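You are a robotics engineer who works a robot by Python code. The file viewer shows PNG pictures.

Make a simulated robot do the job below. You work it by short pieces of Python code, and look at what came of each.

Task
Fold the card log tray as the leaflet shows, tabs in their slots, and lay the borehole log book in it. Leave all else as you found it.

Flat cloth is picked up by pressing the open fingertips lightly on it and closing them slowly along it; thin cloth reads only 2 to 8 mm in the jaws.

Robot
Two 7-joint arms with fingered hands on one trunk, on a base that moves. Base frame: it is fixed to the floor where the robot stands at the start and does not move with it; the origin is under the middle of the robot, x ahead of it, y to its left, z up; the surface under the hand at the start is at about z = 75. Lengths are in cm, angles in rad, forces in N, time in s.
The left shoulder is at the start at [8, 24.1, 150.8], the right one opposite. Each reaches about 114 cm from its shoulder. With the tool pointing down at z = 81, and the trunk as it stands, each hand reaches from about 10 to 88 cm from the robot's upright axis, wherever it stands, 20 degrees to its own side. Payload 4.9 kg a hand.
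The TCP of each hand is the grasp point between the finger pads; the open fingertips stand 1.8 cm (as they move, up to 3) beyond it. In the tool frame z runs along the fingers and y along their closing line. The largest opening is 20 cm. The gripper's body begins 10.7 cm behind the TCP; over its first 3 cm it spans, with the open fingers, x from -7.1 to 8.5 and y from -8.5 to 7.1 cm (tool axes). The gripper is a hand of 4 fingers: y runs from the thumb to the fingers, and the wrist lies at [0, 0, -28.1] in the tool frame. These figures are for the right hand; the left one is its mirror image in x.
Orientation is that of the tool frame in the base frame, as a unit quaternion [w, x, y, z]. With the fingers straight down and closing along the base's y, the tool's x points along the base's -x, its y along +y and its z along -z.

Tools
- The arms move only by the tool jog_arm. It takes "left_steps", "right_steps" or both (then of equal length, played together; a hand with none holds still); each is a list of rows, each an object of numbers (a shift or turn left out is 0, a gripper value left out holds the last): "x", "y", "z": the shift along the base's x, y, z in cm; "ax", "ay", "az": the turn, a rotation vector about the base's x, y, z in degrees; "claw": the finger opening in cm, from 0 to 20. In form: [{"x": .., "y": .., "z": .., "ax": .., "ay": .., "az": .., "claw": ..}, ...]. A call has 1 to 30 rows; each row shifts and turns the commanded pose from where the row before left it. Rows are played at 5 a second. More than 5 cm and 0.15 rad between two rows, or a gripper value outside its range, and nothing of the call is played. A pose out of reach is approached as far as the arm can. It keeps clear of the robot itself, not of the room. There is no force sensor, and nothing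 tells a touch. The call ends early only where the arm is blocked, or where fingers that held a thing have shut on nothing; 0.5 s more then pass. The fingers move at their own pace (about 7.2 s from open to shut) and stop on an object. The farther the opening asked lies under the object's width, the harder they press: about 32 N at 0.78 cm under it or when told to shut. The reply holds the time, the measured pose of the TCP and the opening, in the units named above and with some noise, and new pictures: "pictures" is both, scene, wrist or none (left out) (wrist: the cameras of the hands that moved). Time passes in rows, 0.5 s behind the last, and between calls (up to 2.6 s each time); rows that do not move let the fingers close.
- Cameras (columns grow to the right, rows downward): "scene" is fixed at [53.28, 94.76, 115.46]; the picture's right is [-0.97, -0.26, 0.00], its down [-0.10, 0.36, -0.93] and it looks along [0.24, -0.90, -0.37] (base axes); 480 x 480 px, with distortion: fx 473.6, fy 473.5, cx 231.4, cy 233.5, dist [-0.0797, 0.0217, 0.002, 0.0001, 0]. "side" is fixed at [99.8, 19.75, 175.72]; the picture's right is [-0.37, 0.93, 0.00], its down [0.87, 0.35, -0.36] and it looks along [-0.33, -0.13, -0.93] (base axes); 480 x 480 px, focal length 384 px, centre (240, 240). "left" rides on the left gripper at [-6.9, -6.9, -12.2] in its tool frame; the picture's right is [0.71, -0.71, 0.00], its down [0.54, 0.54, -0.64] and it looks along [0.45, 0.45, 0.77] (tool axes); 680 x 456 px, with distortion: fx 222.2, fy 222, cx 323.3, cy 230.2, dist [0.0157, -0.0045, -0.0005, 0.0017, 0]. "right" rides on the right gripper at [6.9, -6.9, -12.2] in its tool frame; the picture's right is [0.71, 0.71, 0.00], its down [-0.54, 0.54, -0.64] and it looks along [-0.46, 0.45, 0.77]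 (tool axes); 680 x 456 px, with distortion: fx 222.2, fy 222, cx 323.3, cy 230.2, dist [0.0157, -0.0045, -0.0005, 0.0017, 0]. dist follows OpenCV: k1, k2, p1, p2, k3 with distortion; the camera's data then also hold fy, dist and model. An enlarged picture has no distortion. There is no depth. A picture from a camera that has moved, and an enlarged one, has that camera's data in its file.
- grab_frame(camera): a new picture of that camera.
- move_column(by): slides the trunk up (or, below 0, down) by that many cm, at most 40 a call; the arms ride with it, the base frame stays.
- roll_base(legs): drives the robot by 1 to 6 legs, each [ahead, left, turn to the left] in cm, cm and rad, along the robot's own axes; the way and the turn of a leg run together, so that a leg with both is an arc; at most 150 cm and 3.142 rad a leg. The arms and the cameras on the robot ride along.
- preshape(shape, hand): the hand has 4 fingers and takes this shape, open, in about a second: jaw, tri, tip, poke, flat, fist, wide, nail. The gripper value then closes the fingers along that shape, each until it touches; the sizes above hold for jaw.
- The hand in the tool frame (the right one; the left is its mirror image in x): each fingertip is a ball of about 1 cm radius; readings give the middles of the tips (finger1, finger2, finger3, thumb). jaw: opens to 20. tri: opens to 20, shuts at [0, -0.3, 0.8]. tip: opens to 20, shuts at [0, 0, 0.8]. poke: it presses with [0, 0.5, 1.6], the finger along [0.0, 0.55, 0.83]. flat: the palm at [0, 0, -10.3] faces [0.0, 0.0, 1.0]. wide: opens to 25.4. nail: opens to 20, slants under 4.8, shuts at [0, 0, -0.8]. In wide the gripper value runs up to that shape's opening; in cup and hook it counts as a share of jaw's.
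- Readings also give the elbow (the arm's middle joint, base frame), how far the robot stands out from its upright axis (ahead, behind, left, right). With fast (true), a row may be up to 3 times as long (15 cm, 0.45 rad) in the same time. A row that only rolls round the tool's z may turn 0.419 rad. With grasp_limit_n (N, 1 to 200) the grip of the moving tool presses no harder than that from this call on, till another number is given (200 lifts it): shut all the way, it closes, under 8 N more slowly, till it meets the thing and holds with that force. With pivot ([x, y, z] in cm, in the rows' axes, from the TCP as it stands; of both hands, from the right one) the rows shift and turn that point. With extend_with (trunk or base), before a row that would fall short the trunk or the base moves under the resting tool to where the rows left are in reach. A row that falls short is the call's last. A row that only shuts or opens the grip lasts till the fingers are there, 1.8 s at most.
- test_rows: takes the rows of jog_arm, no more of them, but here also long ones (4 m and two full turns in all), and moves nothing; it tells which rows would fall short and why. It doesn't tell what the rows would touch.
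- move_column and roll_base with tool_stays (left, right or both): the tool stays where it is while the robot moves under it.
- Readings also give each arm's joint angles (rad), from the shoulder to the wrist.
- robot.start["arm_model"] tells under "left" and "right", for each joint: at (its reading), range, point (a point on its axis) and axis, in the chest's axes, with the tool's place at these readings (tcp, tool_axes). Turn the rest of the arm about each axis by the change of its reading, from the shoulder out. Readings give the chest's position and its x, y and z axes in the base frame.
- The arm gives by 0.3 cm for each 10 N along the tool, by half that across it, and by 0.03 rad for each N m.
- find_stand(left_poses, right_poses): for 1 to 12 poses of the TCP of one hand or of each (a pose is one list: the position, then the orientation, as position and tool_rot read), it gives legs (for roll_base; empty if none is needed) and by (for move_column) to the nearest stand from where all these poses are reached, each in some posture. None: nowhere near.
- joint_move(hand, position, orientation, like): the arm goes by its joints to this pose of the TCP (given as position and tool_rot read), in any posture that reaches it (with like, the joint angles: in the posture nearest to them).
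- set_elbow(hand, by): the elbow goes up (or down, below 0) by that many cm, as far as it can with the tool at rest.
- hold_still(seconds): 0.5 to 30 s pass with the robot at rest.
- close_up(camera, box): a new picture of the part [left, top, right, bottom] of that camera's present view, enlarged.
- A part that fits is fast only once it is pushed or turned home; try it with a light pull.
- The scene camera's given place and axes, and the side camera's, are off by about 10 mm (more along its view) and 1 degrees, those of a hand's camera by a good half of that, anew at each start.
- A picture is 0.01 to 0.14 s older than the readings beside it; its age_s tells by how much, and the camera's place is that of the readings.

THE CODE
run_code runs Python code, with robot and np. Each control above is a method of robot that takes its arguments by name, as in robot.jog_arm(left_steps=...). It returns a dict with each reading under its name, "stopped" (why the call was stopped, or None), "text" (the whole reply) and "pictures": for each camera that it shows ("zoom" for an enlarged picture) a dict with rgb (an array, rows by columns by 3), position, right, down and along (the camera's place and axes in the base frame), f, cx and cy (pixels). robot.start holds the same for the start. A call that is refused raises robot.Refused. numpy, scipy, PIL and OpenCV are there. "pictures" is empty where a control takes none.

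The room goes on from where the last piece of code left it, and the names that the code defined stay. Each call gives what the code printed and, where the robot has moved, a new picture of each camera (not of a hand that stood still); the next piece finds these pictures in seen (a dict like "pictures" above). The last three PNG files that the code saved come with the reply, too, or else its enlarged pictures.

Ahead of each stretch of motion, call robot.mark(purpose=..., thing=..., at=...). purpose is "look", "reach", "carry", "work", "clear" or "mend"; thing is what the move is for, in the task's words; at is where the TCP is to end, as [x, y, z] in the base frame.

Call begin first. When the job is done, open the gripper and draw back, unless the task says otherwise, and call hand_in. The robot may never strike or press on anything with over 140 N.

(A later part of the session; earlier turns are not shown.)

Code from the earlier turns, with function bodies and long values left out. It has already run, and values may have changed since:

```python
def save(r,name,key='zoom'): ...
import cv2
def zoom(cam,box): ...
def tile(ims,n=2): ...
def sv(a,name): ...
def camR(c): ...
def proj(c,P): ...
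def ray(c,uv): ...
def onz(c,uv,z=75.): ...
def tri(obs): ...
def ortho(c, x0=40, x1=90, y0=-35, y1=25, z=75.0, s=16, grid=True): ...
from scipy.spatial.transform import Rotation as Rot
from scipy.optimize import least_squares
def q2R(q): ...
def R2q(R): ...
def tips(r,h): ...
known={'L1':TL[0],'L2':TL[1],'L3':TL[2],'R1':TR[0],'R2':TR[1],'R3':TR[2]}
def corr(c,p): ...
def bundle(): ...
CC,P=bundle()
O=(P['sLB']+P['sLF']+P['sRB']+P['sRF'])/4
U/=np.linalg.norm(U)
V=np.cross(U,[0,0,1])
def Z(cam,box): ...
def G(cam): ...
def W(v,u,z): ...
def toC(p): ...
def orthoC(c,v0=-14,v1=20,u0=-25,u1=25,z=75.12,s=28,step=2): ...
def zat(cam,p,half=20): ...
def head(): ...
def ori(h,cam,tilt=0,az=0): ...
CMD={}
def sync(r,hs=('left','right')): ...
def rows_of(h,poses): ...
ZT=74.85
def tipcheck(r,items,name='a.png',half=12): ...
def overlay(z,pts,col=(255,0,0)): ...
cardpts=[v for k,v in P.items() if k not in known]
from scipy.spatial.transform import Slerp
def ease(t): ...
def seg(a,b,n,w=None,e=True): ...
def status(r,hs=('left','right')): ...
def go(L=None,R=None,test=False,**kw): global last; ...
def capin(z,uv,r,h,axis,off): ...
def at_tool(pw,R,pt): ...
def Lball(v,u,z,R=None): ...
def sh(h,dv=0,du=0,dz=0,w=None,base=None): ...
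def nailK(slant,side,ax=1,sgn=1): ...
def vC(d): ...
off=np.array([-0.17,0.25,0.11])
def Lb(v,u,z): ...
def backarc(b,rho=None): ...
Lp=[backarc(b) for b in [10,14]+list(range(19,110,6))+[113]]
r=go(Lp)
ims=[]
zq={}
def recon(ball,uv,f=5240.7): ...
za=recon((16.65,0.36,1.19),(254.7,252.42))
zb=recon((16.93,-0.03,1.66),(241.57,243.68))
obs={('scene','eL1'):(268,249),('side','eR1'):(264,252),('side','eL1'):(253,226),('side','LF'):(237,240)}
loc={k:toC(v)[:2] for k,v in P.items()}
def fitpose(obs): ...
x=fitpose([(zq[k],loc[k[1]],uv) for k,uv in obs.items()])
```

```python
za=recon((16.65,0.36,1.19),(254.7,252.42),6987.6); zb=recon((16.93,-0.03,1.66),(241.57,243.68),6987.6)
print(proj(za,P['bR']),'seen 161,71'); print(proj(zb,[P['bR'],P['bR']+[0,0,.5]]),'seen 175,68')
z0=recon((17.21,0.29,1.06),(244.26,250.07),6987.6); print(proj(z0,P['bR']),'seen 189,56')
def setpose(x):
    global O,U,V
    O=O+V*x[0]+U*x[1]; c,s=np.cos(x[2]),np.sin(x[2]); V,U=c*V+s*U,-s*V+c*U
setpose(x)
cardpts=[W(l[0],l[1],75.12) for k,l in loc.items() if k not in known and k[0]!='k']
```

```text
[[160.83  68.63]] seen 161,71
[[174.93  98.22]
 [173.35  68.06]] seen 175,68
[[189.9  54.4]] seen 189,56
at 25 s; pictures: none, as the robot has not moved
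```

```python
RL=ori('left',-100,8,35)
print([vC(RL@nailK(71,s)) for s in(1,-1)])
UW=-2.
def backarc(b,rho=5.2):
    br=np.radians(b)
    c=np.array([10.15,0.17])+rho*np.array([np.cos(br),np.sin(br)])+[0.93,1.02]
    return Lb(c[0],UW,c[1])
def bez(a,cs,b,n,w=None,e=True):
    from math import comb
    pts=[a[0]]+[np.array(c,float) for c in cs]+[b[0]]; m=len(pts)-1
    s=Slerp([0,1],Rot.from_matrix([a[1],b[1]])); out=[]
    for i in range(1,n+1):
        t=ease(i/n) if e else i/n
        out.append((sum(comb(m,k)*t**k*(1-t)**(m-k)*pts[k] for k in range(m+1)),s(t).as_matrix(),b[2] if w is None else w))
    return out
A=bez(CMD['left'],[Lb(17.5,UW,4)[0]],Lb(17.4,UW,1.15),10)
Lp=A+[Lb(17.25,UW,0.95),Lb(17.0,UW,0.88),Lb(16.75,UW,0.88),Lb(16.5,UW,0.88),Lb(16.3,UW,0.88),Lb(16.28,UW,1.05)]+[backarc(b) for b in (1,4,8,12,16)]
robot.mark(purpose="mend",thing="back wall of the card log tray",at=Lp[-1][0].tolist())
r=go(Lp)
def backpts(b,us=(9.08,-9.05),rad=5.8):
    br=np.radians(b); return [W(10.15+rad*np.cos(br)-0.14*np.sin(br),u,ZT+0.14+rad*np.sin(br)+0.14*np.cos(br)) for u in us]
def lookback(r,b0):
    ims=[]
    bs=range(0,140,5)
    for p in (backpts(b0)[0],tips(r,'left')[1]):
        z=zat('scene',p,20); im=overlay(z,[q for b in bs for q in backpts(b)])
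        for b in bs:
            for q in backpts(b):
                uv=proj(z,q)[0]
                if b%10==0: cv2.putText(im,str(b),(int(uv[0])-30,int(uv[1])),0,0.4,(255,255,0))
        ims.append(im)
    ims.append(Z('left',[230,210,350,290])['rgb'][:,100:580])
    sv(tile(ims,3),'a.png')
lookback(r,15)
```

```text
[array([-0.92,  0.21, -1.01]), array([-0.11, -0.93, -1.01])]
t 29.6 stopped: None
left card [13.61 -4.13 77.19] err vuz [0.12 0.1  0.14] rot err [-0.13 -0.29 -0.3 ] w 4.99
   tips tool [[-14.69, 0.04, -1.3], [-0.06, 3.57, -0.59], [14.68, -0.08, -1.33], [0.03, -3.35, -0.71]] 
   tips card [[22.14, -16.08, 3.7], [16.61, -2.12, 2.43], [5.33, 8.01, 3.59], [10.94, -5.93, 3.51]] 
   q [-0.295, 0.515, 0.068, 0.944, 0.105, -1.473, 1.396] elbow [45.01, 17.22, 113.97]
at 30 s; pictures: scene, left, side, a.png
```

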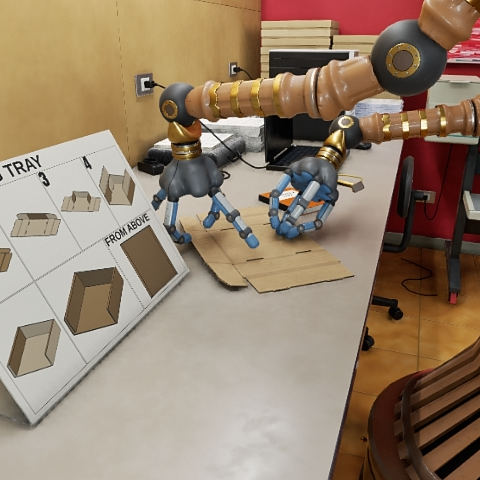

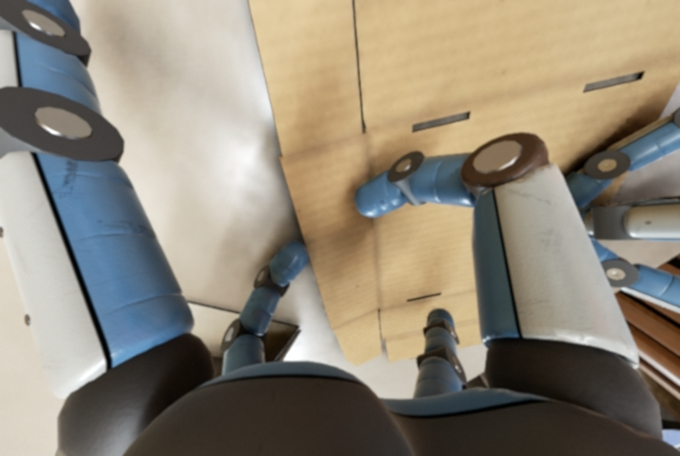

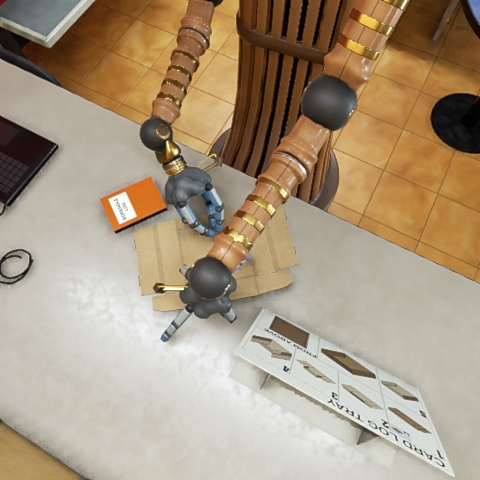

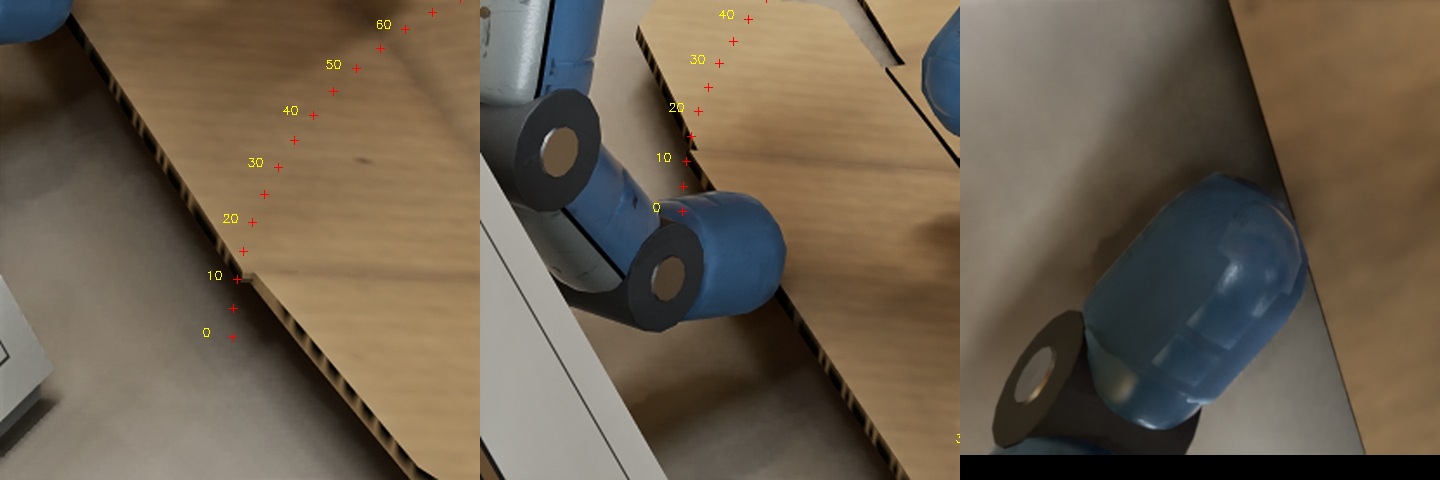

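```python
Lp=[backarc(17,4.8),backarc(26,4.65),backarc(38,4.6),backarc(48,4.65)]
robot.mark(purpose="work",thing="back wall of the card log tray",at=Lp[-1][0].tolist())
r=go(Lp); status(r,['right'])
lookback(r,25)
```

```text
t 31.1 stopped: None
left card [11.7  -4.1  79.63] err vuz [0.1  0.13 0.55] rot err [ 0.11 -0.33 -0.17] w 4.68
   tips tool [[-14.69, 0.04, -1.3], [0.86, 2.17, -1.86], [14.68, -0.08, -1.33], [0.03, -3.35, -0.71]] 
   tips card [[20.26, -16.03, 6.13], [13.18, -2.01, 6.33], [3.4, 8.02, 6.04], [9.04, -5.91, 5.94]] 
   q [-0.318, 0.471, 0.066, 1.07, 0.105, -1.555, 1.431] elbow [43.63, 17.16, 112.91]
right card [-5.15 -0.   77.92] err vuz [-0.26  0.03  0.92] rot err [-0.21 -0.25  0.14] w 1.45
   tips tool [[1.68, -0.03, 0.84], [0.03, 1.76, 0.82], [-1.7, -0.15, 0.95], [-0.01, -1.8, 0.79]] 
   tips card [[-4.39, 1.68, 3.42], [-3.33, -0.51, 3.52], [-4.8, -1.05, 1.46], [-5.88, 1.05, 1.57]] 
   q [0.044, -0.25, -0.099, 1.665, 0.803, -0.99, -0.476] elbow [13.71, -23.32, 106.7]
at 31 s; pictures: scene, left, side, a.png
```

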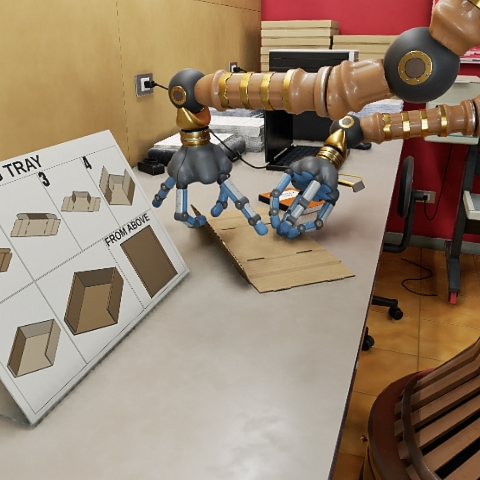

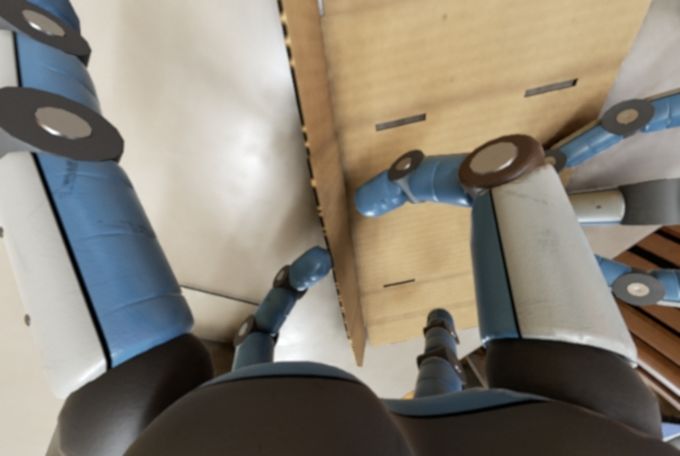

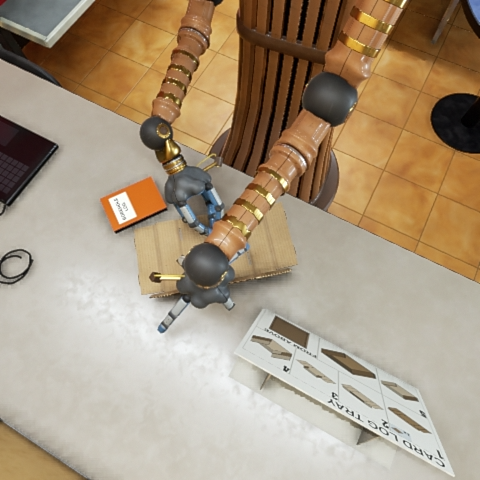

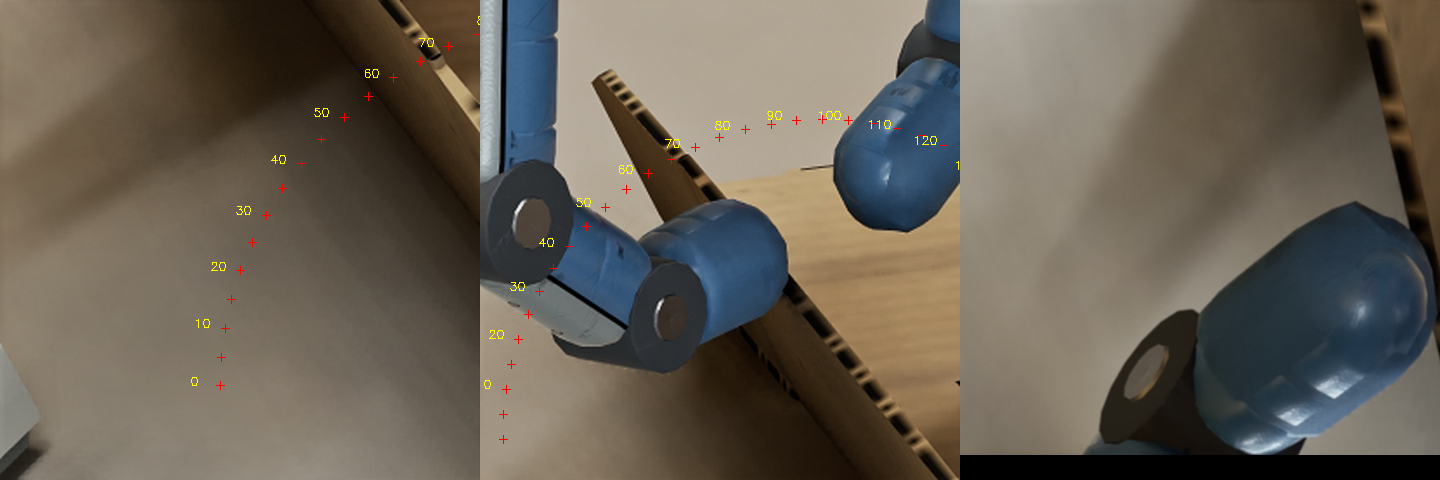

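```python
HV=9.9
def backarc(b,rho=5.2):
    br=np.radians(b)
    c=np.array([HV,0.17])+rho*np.array([np.cos(br),np.sin(br)])+[0.93,1.02]
    return Lb(c[0],UW,c[1])
Lp=[backarc(*a) for a in ((54,4.85),(62,5.05),(72,5.2),(82,5.25),(92,5.25),(100,5.2),(106,5.05),(109,4.85),(110,4.7))]
robot.mark(purpose="work",thing="back wall of the card log tray",at=Lp[-1][0].tolist())
r=go(Lp)
lookback(r,100); sv(overlay(Z('scene',[170,150,360,340]),cardpts),'c.png')
```

```text
t 33.4 stopped: None
left card [ 6.38 -4.12 80.56] err vuz [-0.25  0.11  0.52] rot err [0.29 0.   0.03] w 4.68
   tips tool [[-14.69, 0.04, -1.3], [0.27, 2.83, -1.12], [14.68, -0.08, -1.33], [0.03, -3.35, -0.81]] 
   tips card [[14.99, -16.03, 6.96], [8.64, -2.2, 6.44], [-1.96, 7.96, 7.07], [3.73, -5.94, 6.96]] 
   q [-0.382, 0.379, 0.054, 1.237, 0.113, -1.621, 1.517] elbow [39.66, 16.97, 111.04]
at 33 s; pictures: scene, left, side, a.png, c.png
```

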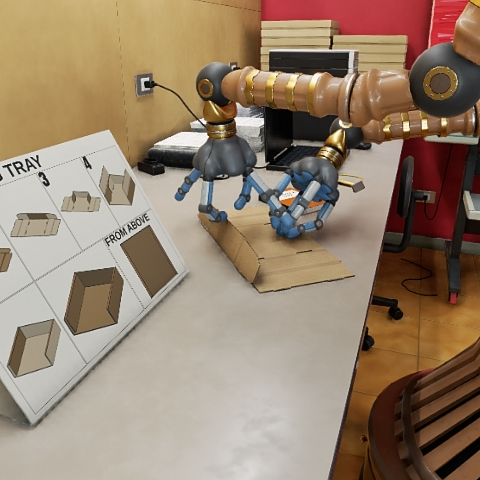

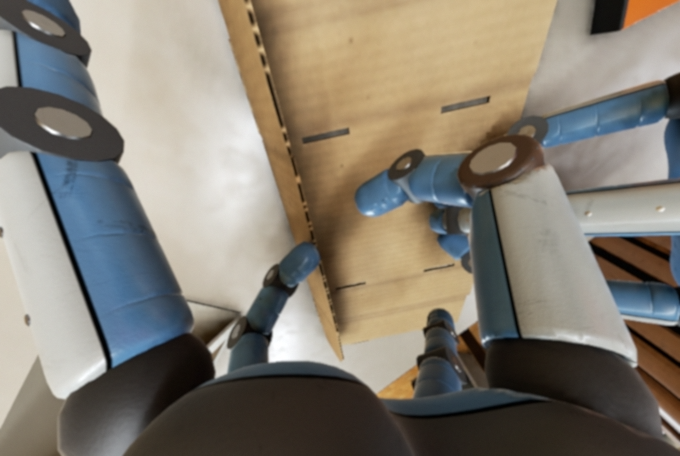

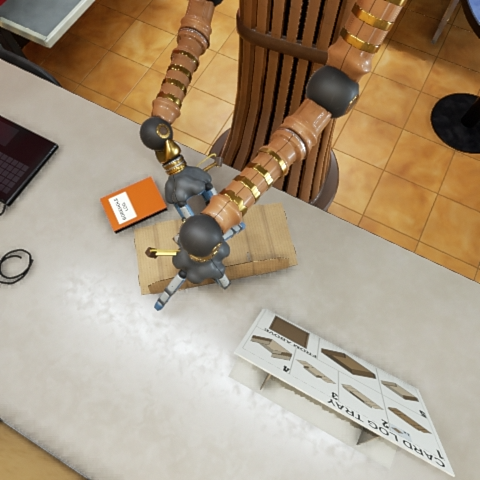

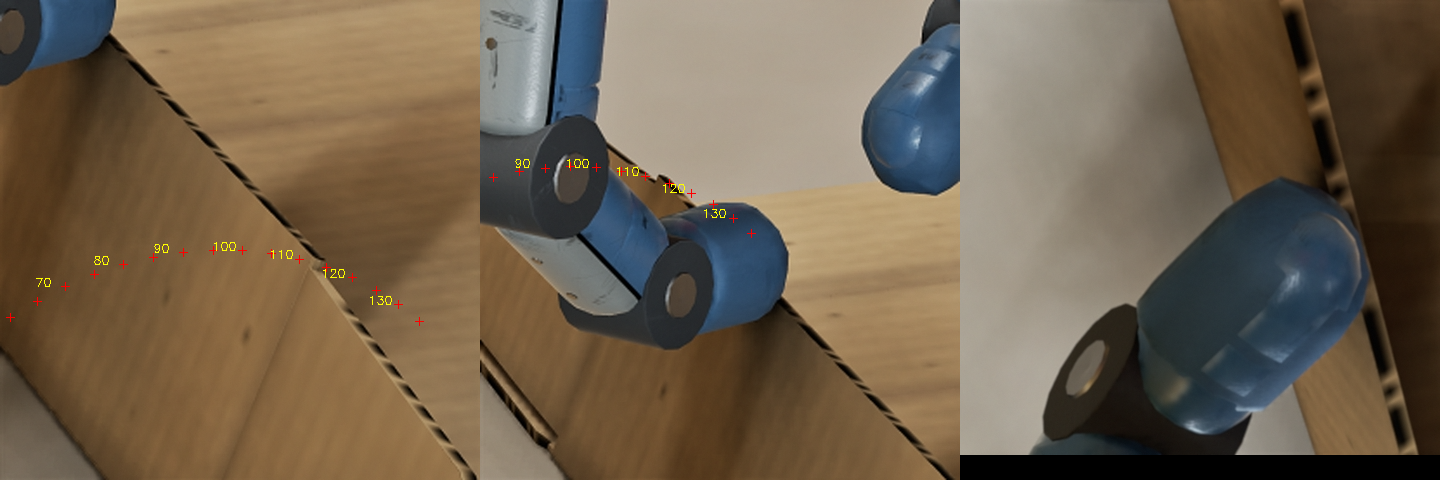

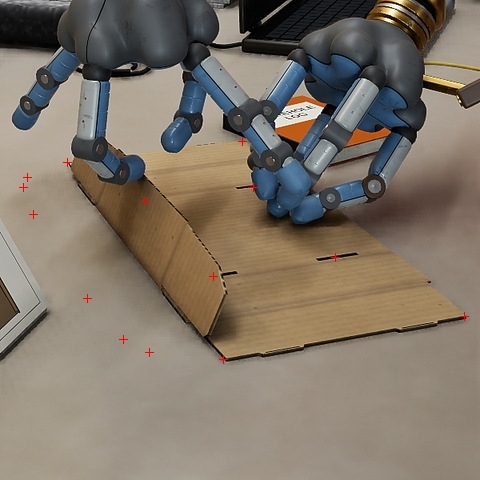

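```python
Lp=[Lb(9.3,UW,6.0),Lb(9.6,UW,6.5),Lb(10.2,UW,6.9),Lb(11,UW,7.2),Lb(11.7,UW,7.4),Lb(12.0,UW,7.5)]
robot.mark(purpose="clear",thing="back wall of the card log tray",at=Lp[-1][0].tolist())
r=go(Lp)
lookback(r,85); sv(overlay(Z('scene',[170,150,360,340]),cardpts),'c.png')
def posepics(keys,half=14,name='b.png'):
    global zq
    ims=[];zq={}
    for cam,k in keys:
        p=W(*loc[k],75.12); z=zat(cam,p,half); zq[cam,k]=z; ims.append(overlay(z,[p])); print(cam,k,proj(z,p))
    sv(tile(ims,3),name)
posepics((('scene','LB'),('scene','LF'),('side','RF'),('side','RB'),('side','LB'),('side','LF')))
```

```text
t 35.1 stopped: None
left card [ 9.2  -4.06 82.11] err vuz [-0.21  0.17  0.18] rot err [-0.05  0.07  0.03] w 4.96
   tips tool [[-14.69, 0.04, -1.3], [0.02, 3.41, -0.8], [14.68, -0.08, -1.33], [0.03, -3.35, -0.81]] 
   tips card [[17.81, -15.96, 8.53], [12.04, -2.04, 7.57], [0.86, 8.02, 8.6], [6.56, -5.87, 8.53]] 
   q [-0.349, 0.421, 0.065, 1.208, 0.115, -1.642, 1.475] elbow [41.39, 16.79, 111.68]
scene LB [[249.41 246.18]]
scene LF [[241.61 243.78]]
side RF [[242.93 240.57]]
side RB [[247.34 248.82]]
side LB [[242.51 245.61]]
side LF [[254.38 241.77]]
at 35 s; pictures: scene, left, side, a.png, c.png, b.png
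```

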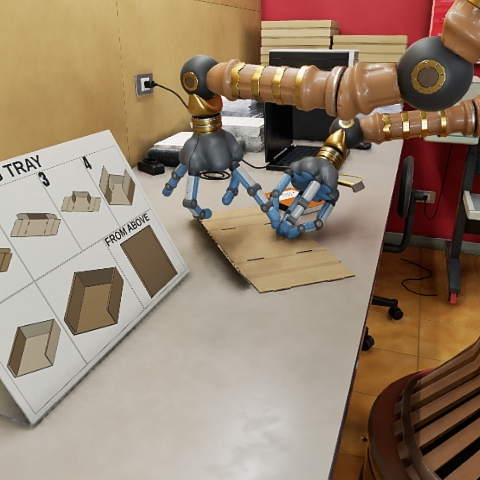

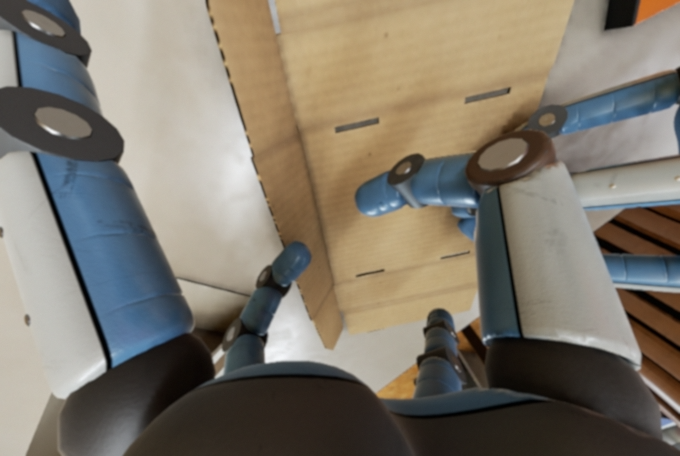

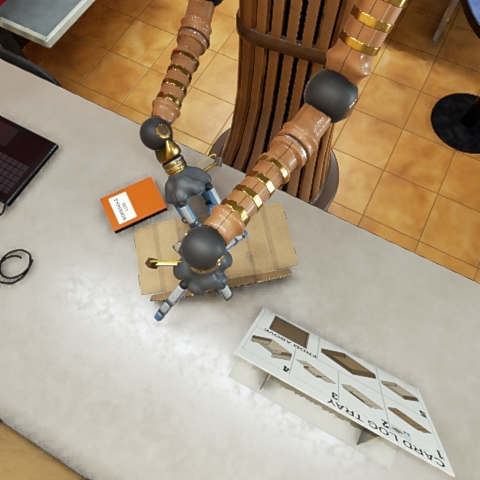

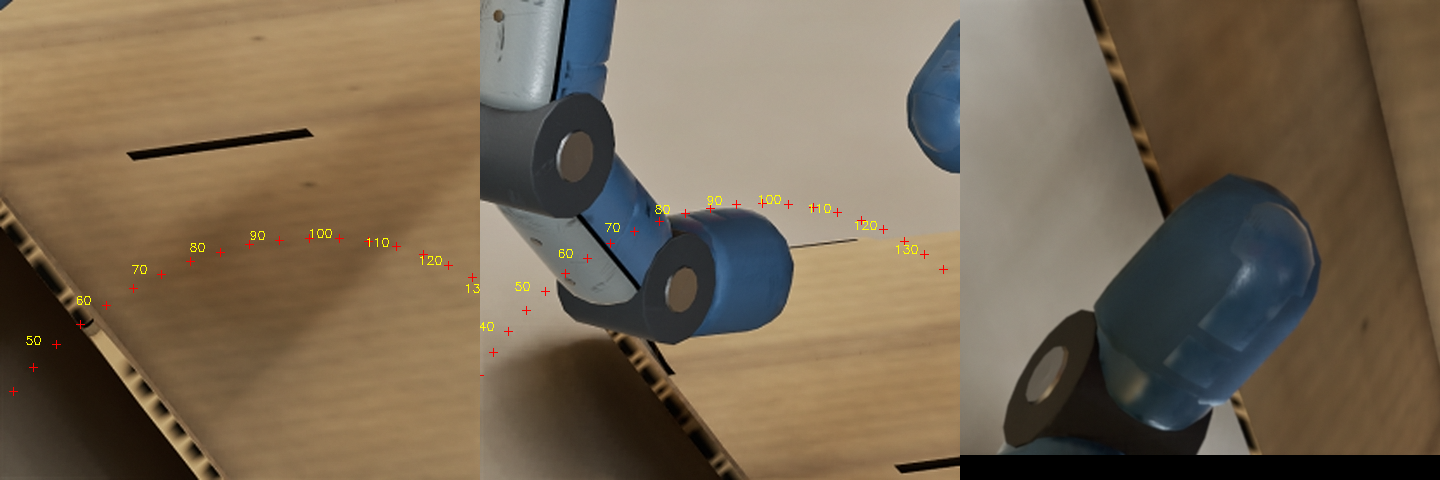

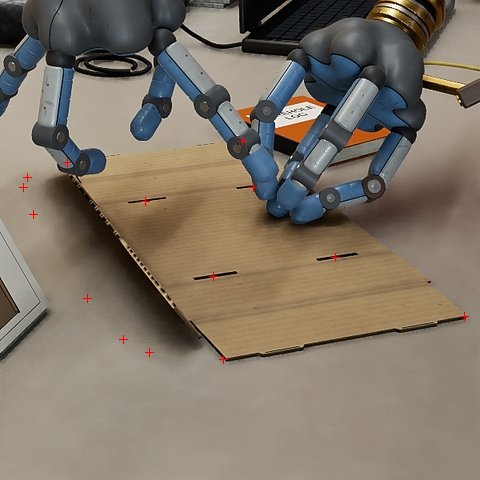

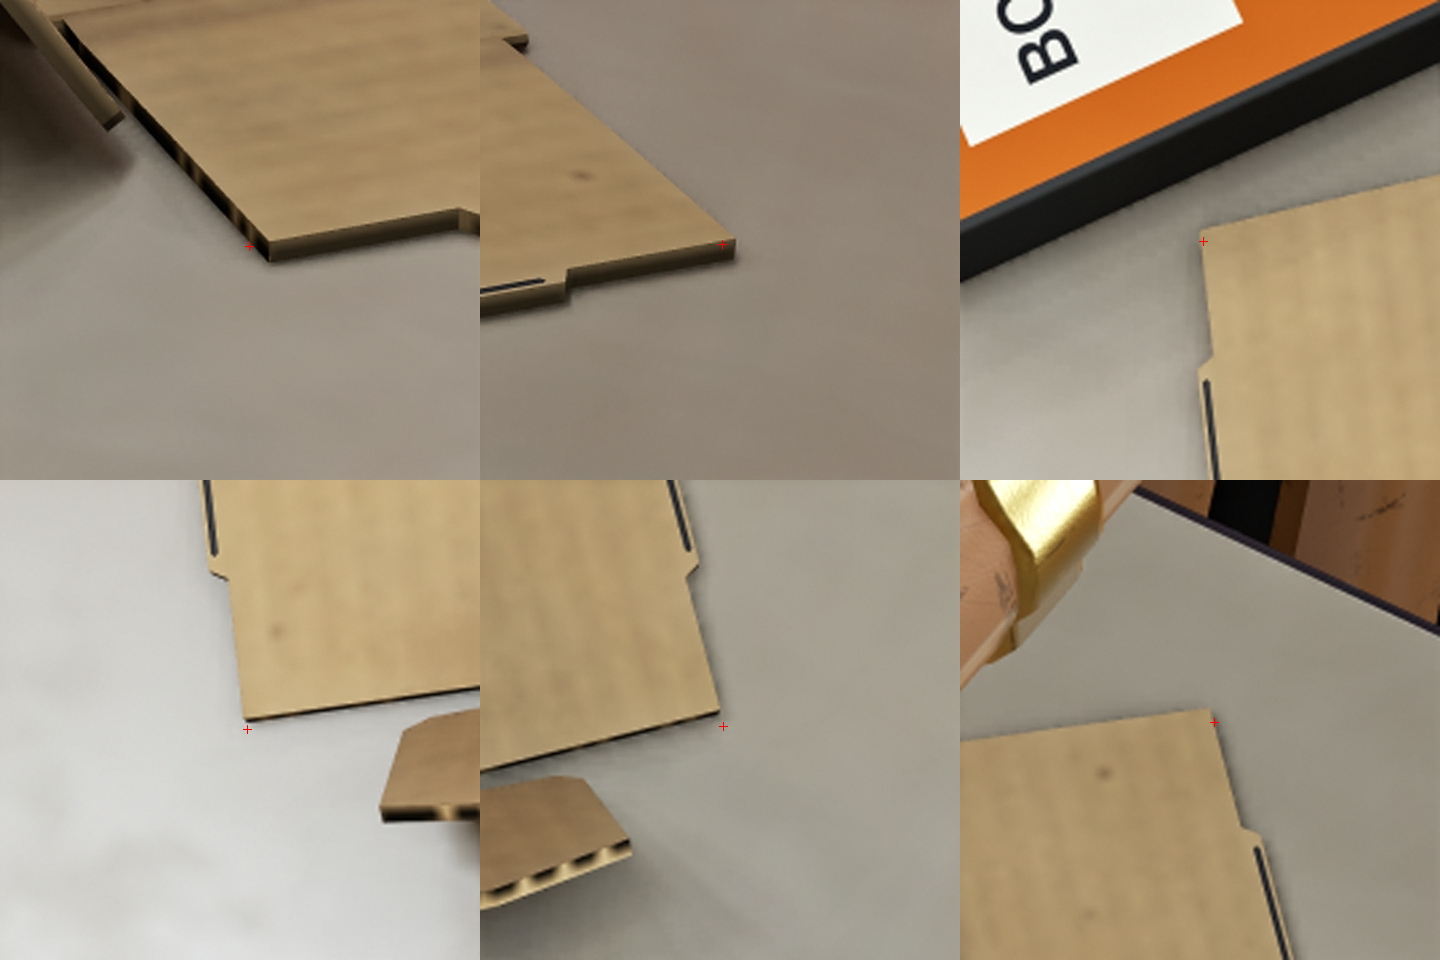

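```python
obs={('scene','LB'):(269,241),('scene','LF'):(256,239),('side','RF'):(241,231),('side','RB'):(246,238),('side','LB'):(239,230),('side','LF'):(250,228)}
x=fitpose([(zq[k],loc[k[1]],uv) for k,uv in obs.items()]); setpose(x)
def cap(a,b,rad):
    a=np.array(a,float);b=np.array(b,float);n=max(2,int(np.linalg.norm(b-a)/0.5)+1)
    return [np.r_[a+(b-a)*t,rad] for t in np.linspace(0,1,n)]
FJ={1.7:[(5.95,-4.5),(3.23,-1.2)],11:[(9.0,-5.6),(10.7,-1.75)]}
def fjoints(kind,w):
    if kind=='spread': return [(5.6,-11),(9.9,-6.2),(12.9,-3.2),(14.7,-1.3)]
    if kind=='nail': return [(5.6,-11),(8,-5.1),(5.78,-1.63),(3.32,-0.78)]
    r=w/2+1; ks=sorted(FJ); a=np.array([FJ[k] for k in ks]).reshape(len(ks),4)
    j=[np.interp(r,ks,a[:,i]) for i in range(4)]
    return [(5.6,-11),j[:2],j[2:],(r,0.8)]
def fdirs(h):
    m=-1 if h=='left' else 1
    return [np.array(d,float) for d in ((m,0,0),(0,1,0),(-m,0,0),(0,-1,0))]
_hm={}
def handlocal(h,shape,w):
    key=(h,shape,round(w,2))
    if key in _hm: return _hm[key]
    m=-1 if h=='left' else 1; ez=np.array([0,0,1.]); parts=[]
    for i,d in enumerate(fdirs(h)):
        kind='jaw' if shape=='jaw' else ('spread' if i in(0,2) else ('nail' if shape=='nail' else 'jaw'))
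        J=[d*a+ez*b for a,b in fjoints(kind,w)]
        s=cap(J[0],J[1],1.25)+cap(J[1],J[2],1.12)+cap(J[2],J[3],1.0)
        a=(J[3]-J[2]);a/=np.linalg.norm(a); l=np.cross(d,ez); b=np.cross(a,l)
        if b@d<0: b=-b
        s+=[np.r_[J[3]+0.79*a+0.85*b+0.68*k*l,0.03] for k in(1,-1)]
        parts+=[np.r_[q,i] for q in s]
    s=[np.r_[5.2*np.cos(t),5.2*np.sin(t),-12.7,2.4] for t in np.arange(16)*np.pi/8]+[np.r_[0,0,-15,4.8],np.r_[0,0,-28.1,4.5]]+cap((0,0,-18),(0,0,-28),3.5)[::3]
    parts+=[np.r_[q,4] for q in s]
    s=[np.r_[7.6*m,-7.6,-13.3,2.2]]+cap((7.6*m,-7.6,-13.3),(3*m,-3,-16),1.3)
    parts+=[np.r_[q,5] for q in s]
    _hm[key]=np.array(parts); return _hm[key]
def handC(h,pose,shape='jaw'):
    a=handlocal(h,shape,pose[2]).copy(); Pw=pose[0]+a[:,:3]@pose[1].T
    a[:,0]=(Pw-O)@V;a[:,1]=(Pw-O)@U;a[:,2]=Pw[:,2]-ZT; return a
def hh(a,b):
    d=np.linalg.norm(a[:,None,:3]-b[None,:,:3],axis=2)-a[:,None,3]-b[None,:,3]; i,j=np.unravel_index(d.argmin(),d.shape)
    return round(float(d[i,j]),2),int(a[i,4]),int(b[j,4])
def polyd(s,poly):
    poly=np.array(poly,float); n=np.cross(poly[1]-poly[0],poly[2]-poly[1]); n/=np.linalg.norm(n); Q=s[:,:3]
    ins=np.ones(len(Q),bool); de=np.full(len(Q),1e9)
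    for a,b in zip(poly,np.roll(poly,-1,0)):
        e=b-a; ins&=(np.cross(e,Q-a)@n>=0); t=np.clip((Q-a)@e/(e@e),0,1); de=np.minimum(de,np.linalg.norm(Q-a-t[:,None]*e,axis=1))
    return np.where(ins,np.abs((Q-poly[0])@n),de)-s[:,3]-0.14
def cC(p): return toC(np.array(p,float))-[0,0,ZT]
def env(s):
    leaf=[cC(p) for p in ((80.8,18.25,75),(85.5,60,75),(100.3,58.5,101.3),(95.6,16.8,101.3))]
    book=[cC(P[k]) for k in('kA','kB','kC','kD')]
    return dict(leaf=round(float(polyd(s,leaf).min()),1),book=round(float(polyd(s,book).min()),1),table=round(float((s[:,2]-s[:,3]).min()),2))
def backface(b,rho,u,R):
    br=np.radians(b); c=np.array([10.15,0.17])+rho*np.array([np.cos(br),np.sin(br)])+0.15*np.array([np.sin(br),-np.cos(br)])
    K=vC(R@nailK(71,1)); return Lball(c[0]-K[0]-off[0],u-off[1],c[1]-K[2]-off[2],R)
Rh=handC('right',CMD['right'])
for yaw in (35,45,55):
  for u in(-2,0,2,4):
    R_=ori('left',-135+yaw,8,yaw)
    print(yaw,u,[hh(handC('left',backface(b,4.5,u,R_),'nail'),Rh) for b in(150,170)],env(handC('left',backface(40,5.5,u,R_),'nail')))
```

```text
shift [-0.22 -0.02] turn 0.08835378087690139 res [ 0.47  1.41  1.82  0.46 -1.06  0.17 -0.14 -0.19 -0.46  1.53 -0.73  1.61]
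35 -2 [(2.42, 3, 1), (2.01, 3, 1)] {'leaf': 5.3, 'book': 21.1, 'table': 3.47}
35 0 [(0.88, 3, 1), (0.35, 3, 1)] {'leaf': 3.6, 'book': 21.6, 'table': 3.47}
35 2 [(0.06, 3, 1), (-0.68, 3, 1)] {'leaf': 2.2, 'book': 22.1, 'table': 3.47}
35 4 [(0.62, 3, 1), (-0.3, 3, 1)] {'leaf': 1.4, 'book': 22.8, 'table': 3.47}
45 -2 [(0.67, 2, 0), (0.21, 2, 0)] {'leaf': 5.0, 'book': 21.8, 'table': 3.47}
45 0 [(2.24, 2, 0), (1.86, 2, 0)] {'leaf': 3.5, 'book': 22.3, 'table': 3.47}
45 2 [(1.54, 3, 1), (0.91, 3, 1)] {'leaf': 2.3, 'book': 22.8, 'table': 3.47}
45 4 [(1.22, 3, 1), (0.53, 3, 1)] {'leaf': 1.9, 'book': 23.4, 'table': 3.47}
55 -2 [(-1.68, 2, 0), (-1.91, 2, 0)] {'leaf': 5.0, 'book': 20.7, 'table': 3.47}
55 0 [(-0.02, 2, 0), (-0.28, 2, 0)] {'leaf': 3.6, 'book': 22.1, 'table': 3.47}
55 2 [(1.71, 2, 0), (1.48, 2, 0)] {'leaf': 2.7, 'book': 23.6, 'table': 3.47}
55 4 [(2.64, 3, 1), (1.98, 3, 1)] {'leaf': 2.6, 'book': 24.3, 'table': 3.47}
at 35 s; pictures: none, as the robot has not moved
```

```python
RL=CMD['left'][1]
Lp=[Lb(12.9,UW,7.45),Lb(14.3,UW,7.0),Lb(15.4,UW,5.9),Lb(15.6,UW,4.6),Lb(15.0,UW,3.9)]+[backface(b,np.interp(b,[45,70,115],[4.0,4.0,4.6]),UW,RL) for b in (45,56,68,80,92,104,116,127,137,145,151,154,155,155,155)]
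print(min(hh(handC('left',p,'nail'),Rh) for p in Lp))
robot.mark(purpose="work",thing="back wall of the card log tray",at=Lp[-1][0].tolist())
r=go(Lp)
def lookback(b0,name='a.png'):
    ims=[]; bs=range(0,185,5)
    for cam,i in (('scene',0),('side',1),('left',1)):
        z=zat(cam,backpts(b0)[i],20 if cam!='left' else 50); im=overlay(z,[q for b in bs for q in backpts(b)])
        for b in bs:
            for q in backpts(b):
                uv=proj(z,q)[0]
                if b%10==0 and np.abs(uv).max()<3000: cv2.putText(im,str(b),(int(uv[0])+6,int(uv[1])-4),0,0.4,(255,255,0))
        ims.append(im if cam!='left' else im[:,100:580])
    sv(tile(ims,3),name)
lookback(155); sv(Z('scene',[170,150,360,340]),'c.png')
```

```text
(2.23, 3, 1)
t 39.6 stopped: None
left card [ 4.8  -4.09 78.45] err vuz [0.43 0.13 0.76] rot err [ 0.42 -0.51 -0.17] w 4.76
   tips tool [[-14.69, 0.04, -1.3], [-0.16, 3.25, -0.93], [14.68, -0.08, -1.33], [0.03, -3.35, -0.81]] 
   tips card [[13.34, -16.04, 4.96], [7.63, -2.32, 4.1], [-3.5, 8.03, 4.85], [2.13, -5.9, 4.84]] 
   q [-0.405, 0.349, 0.051, 1.232, 0.11, -1.578, 1.532] elbow [38.15, 16.86, 110.24]
at 40 s; pictures: scene, left, side, a.png, c.png
```

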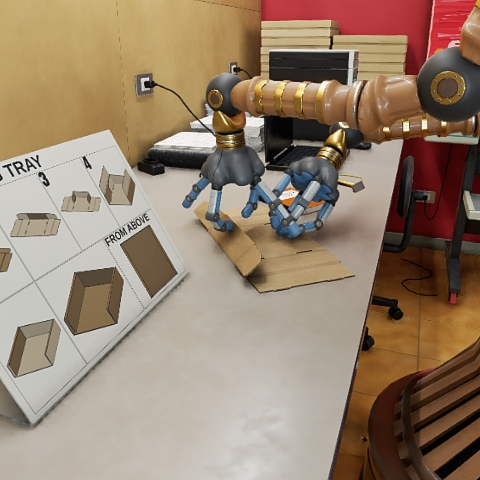

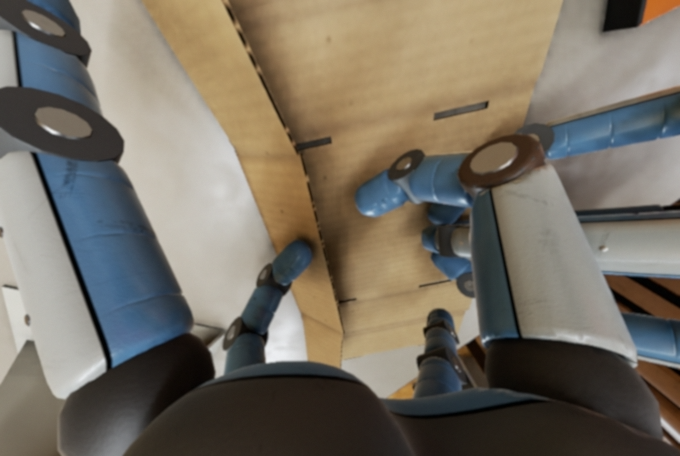

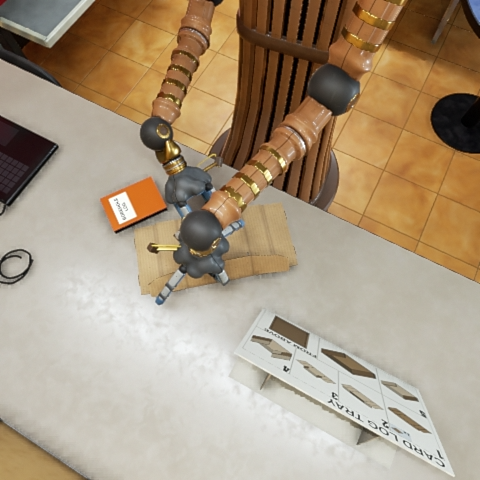

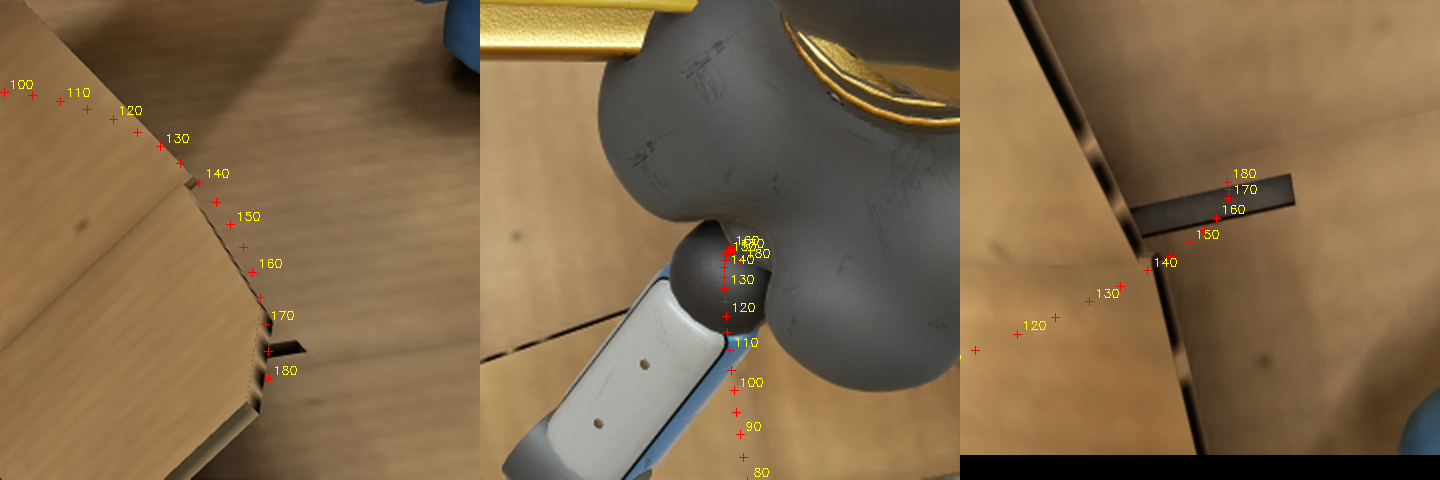

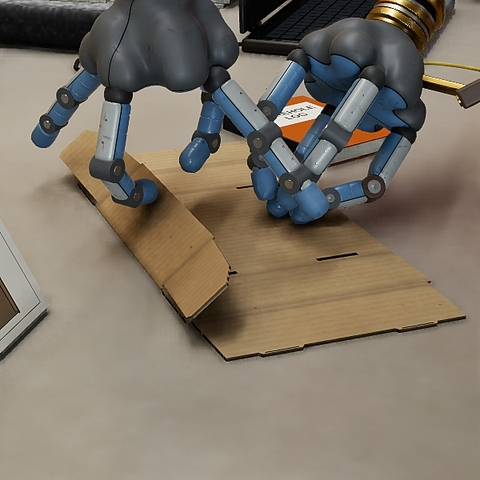

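```python
Lp=[backface(b,np.interp(b,[45,70,115],[4.2,4.2,4.6]),UW,RL) for b in (148,138,125,110,95,82,72,65,62)]
robot.mark(purpose="clear",thing="back wall of the card log tray",at=Lp[-1][0].tolist())
r=go(Lp)
lookback(80); sv(Z('scene',[170,150,360,340]),'c.png'); sv(Z('side',[125,175,305,355]),'b.png')
```

```text
t 41.7 stopped: None
left card [10.35 -4.05 79.49] err vuz [-0.23  0.17  0.24] rot err [-0.05  0.08  0.14] w 4.82
   tips tool [[-14.69, 0.04, -1.3], [-0.06, 3.41, -0.83], [14.68, -0.08, -1.33], [0.03, -3.35, -0.81]] 
   tips card [[18.97, -15.95, 5.91], [13.25, -2.1, 4.98], [2.01, 8.03, 5.98], [7.71, -5.87, 5.91]] 
   q [-0.34, 0.442, 0.072, 1.115, 0.11, -1.571, 1.452] elbow [42.01, 16.61, 112.11]
at 42 s; pictures: scene, left, side, a.png, c.png, b.png
```

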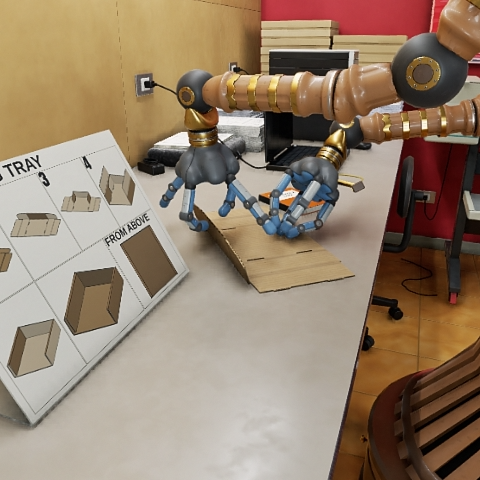

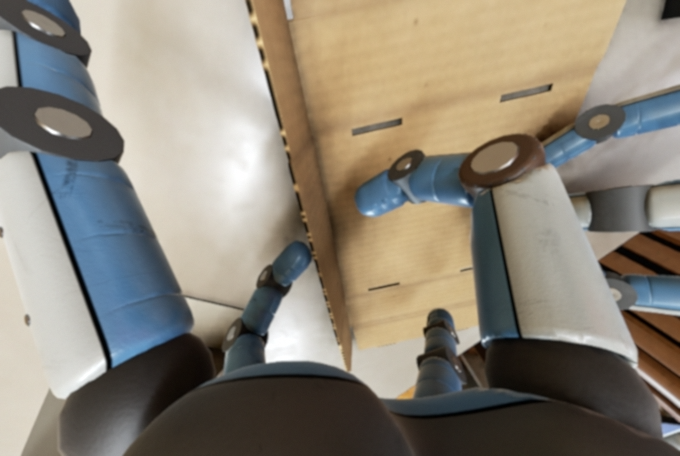

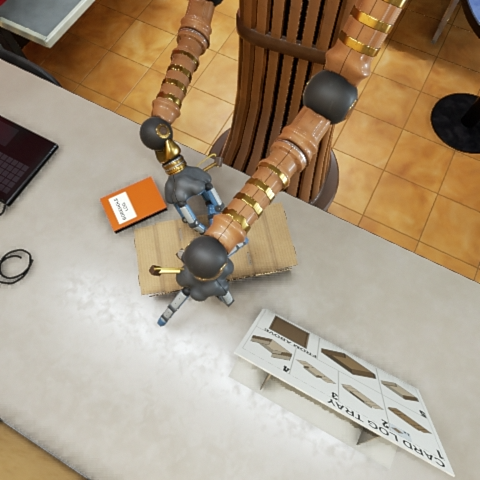

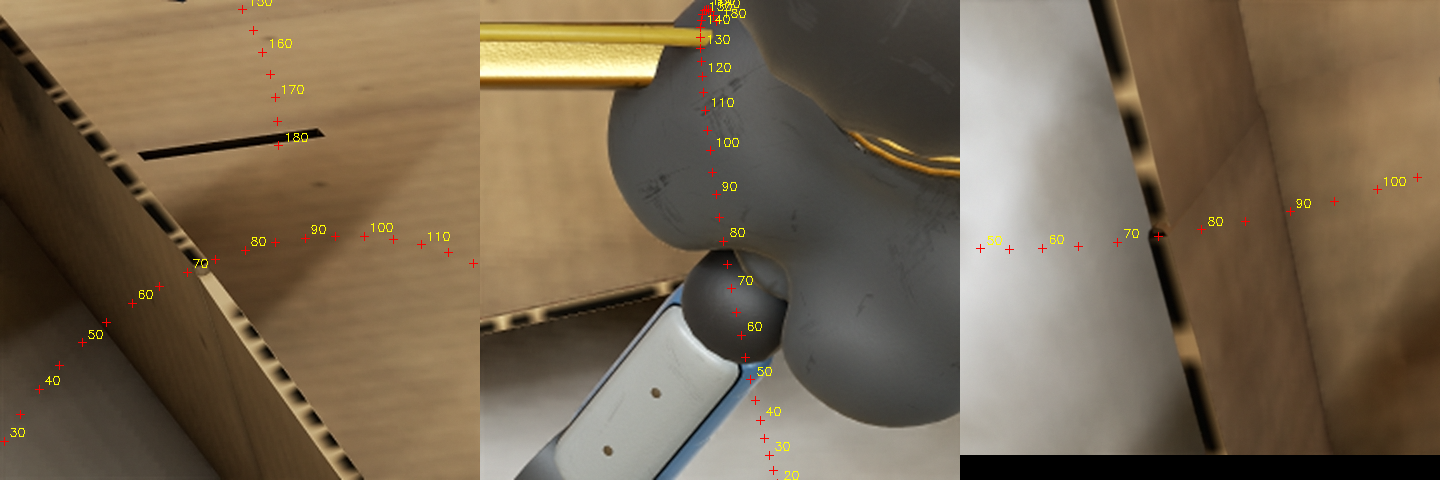

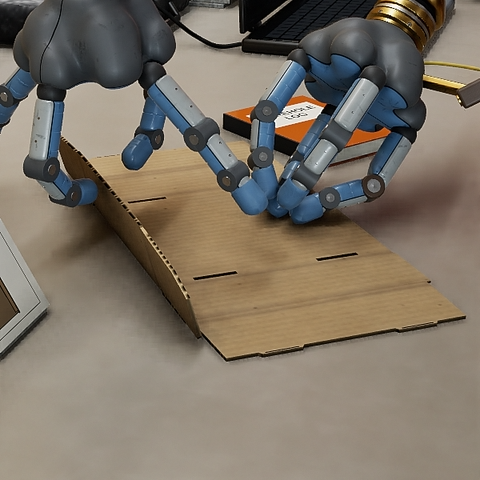

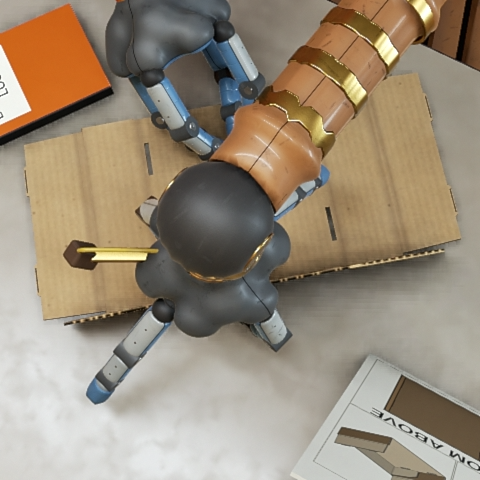

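```python
Lp=[backface(b,np.interp(b,[45,70,115],[4.2,4.2,4.6]),UW,RL) for b in (68,80,94,108,120,130,137,140)]
robot.mark(purpose="work",thing="back wall of the card log tray",at=Lp[-1][0].tolist())
r=go(Lp); lookback(135,'b.png')
r=robot.hold_still(seconds=10); status(r,['left'])
Lp=[backface(b,np.interp(b,[45,70,115],[4.2,4.2,4.6]),UW,RL) for b in (135,124,110,95,82,72,65,62)]
robot.mark(purpose="clear",thing="back wall of the card log tray",at=Lp[-1][0].tolist())
r=go(Lp)
lookback(80)
```

```text
t 43.6 stopped: None
left card [ 5.05 -4.05 78.91] err vuz [0.   0.17 0.23] rot err [ 0.02 -0.19 -0.07] w 4.83
   tips tool [[-14.69, 0.04, -1.3], [-0.06, 3.41, -0.83], [14.68, -0.08, -1.33], [0.03, -3.35, -0.81]] 
   tips card [[13.62, -15.98, 5.38], [7.95, -2.11, 4.41], [-3.25, 8.06, 5.35], [2.4, -5.86, 5.32]] 
   q [-0.403, 0.354, 0.058, 1.23, 0.117, -1.588, 1.527] elbow [38.44, 16.72, 110.33]
left card [ 5.05 -4.1  78.95] err vuz [-0.    0.13  0.27] rot err [ 0.24 -0.23 -0.07] w 4.8
   tips tool [[-14.69, 0.04, -1.3], [-0.02, 3.3, -0.82], [14.68, -0.08, -1.33], [0.03, -3.35, -0.81]] 
   tips card [[13.61, -16.03, 5.41], [7.83, -2.18, 4.47], [-3.26, 8.01, 5.4], [2.39, -5.91, 5.35]] 
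   q [-0.403, 0.354, 0.056, 1.232, 0.117, -1.588, 1.527] elbow [38.38, 16.83, 110.18]
t 55.5 stopped: None
left card [10.58 -4.13 79.33] err vuz [0.   0.1  0.08] rot err [-0.05  0.07  0.03] w 4.75
   tips tool [[-14.69, 0.04, -1.3], [-0.02, 3.3, -0.82], [14.68, -0.08, -1.33], [0.03, -3.35, -0.81]] 
   tips card [[19.18, -16.04, 5.75], [13.36, -2.21, 4.83], [2.26, 7.97, 5.82], [7.94, -5.94, 5.75]] 
   q [-0.34, 0.445, 0.073, 1.105, 0.108, -1.566, 1.45] elbow [42.63, 16.64, 112.17]
at 56 s; pictures: scene, side, b.png, a.png
```

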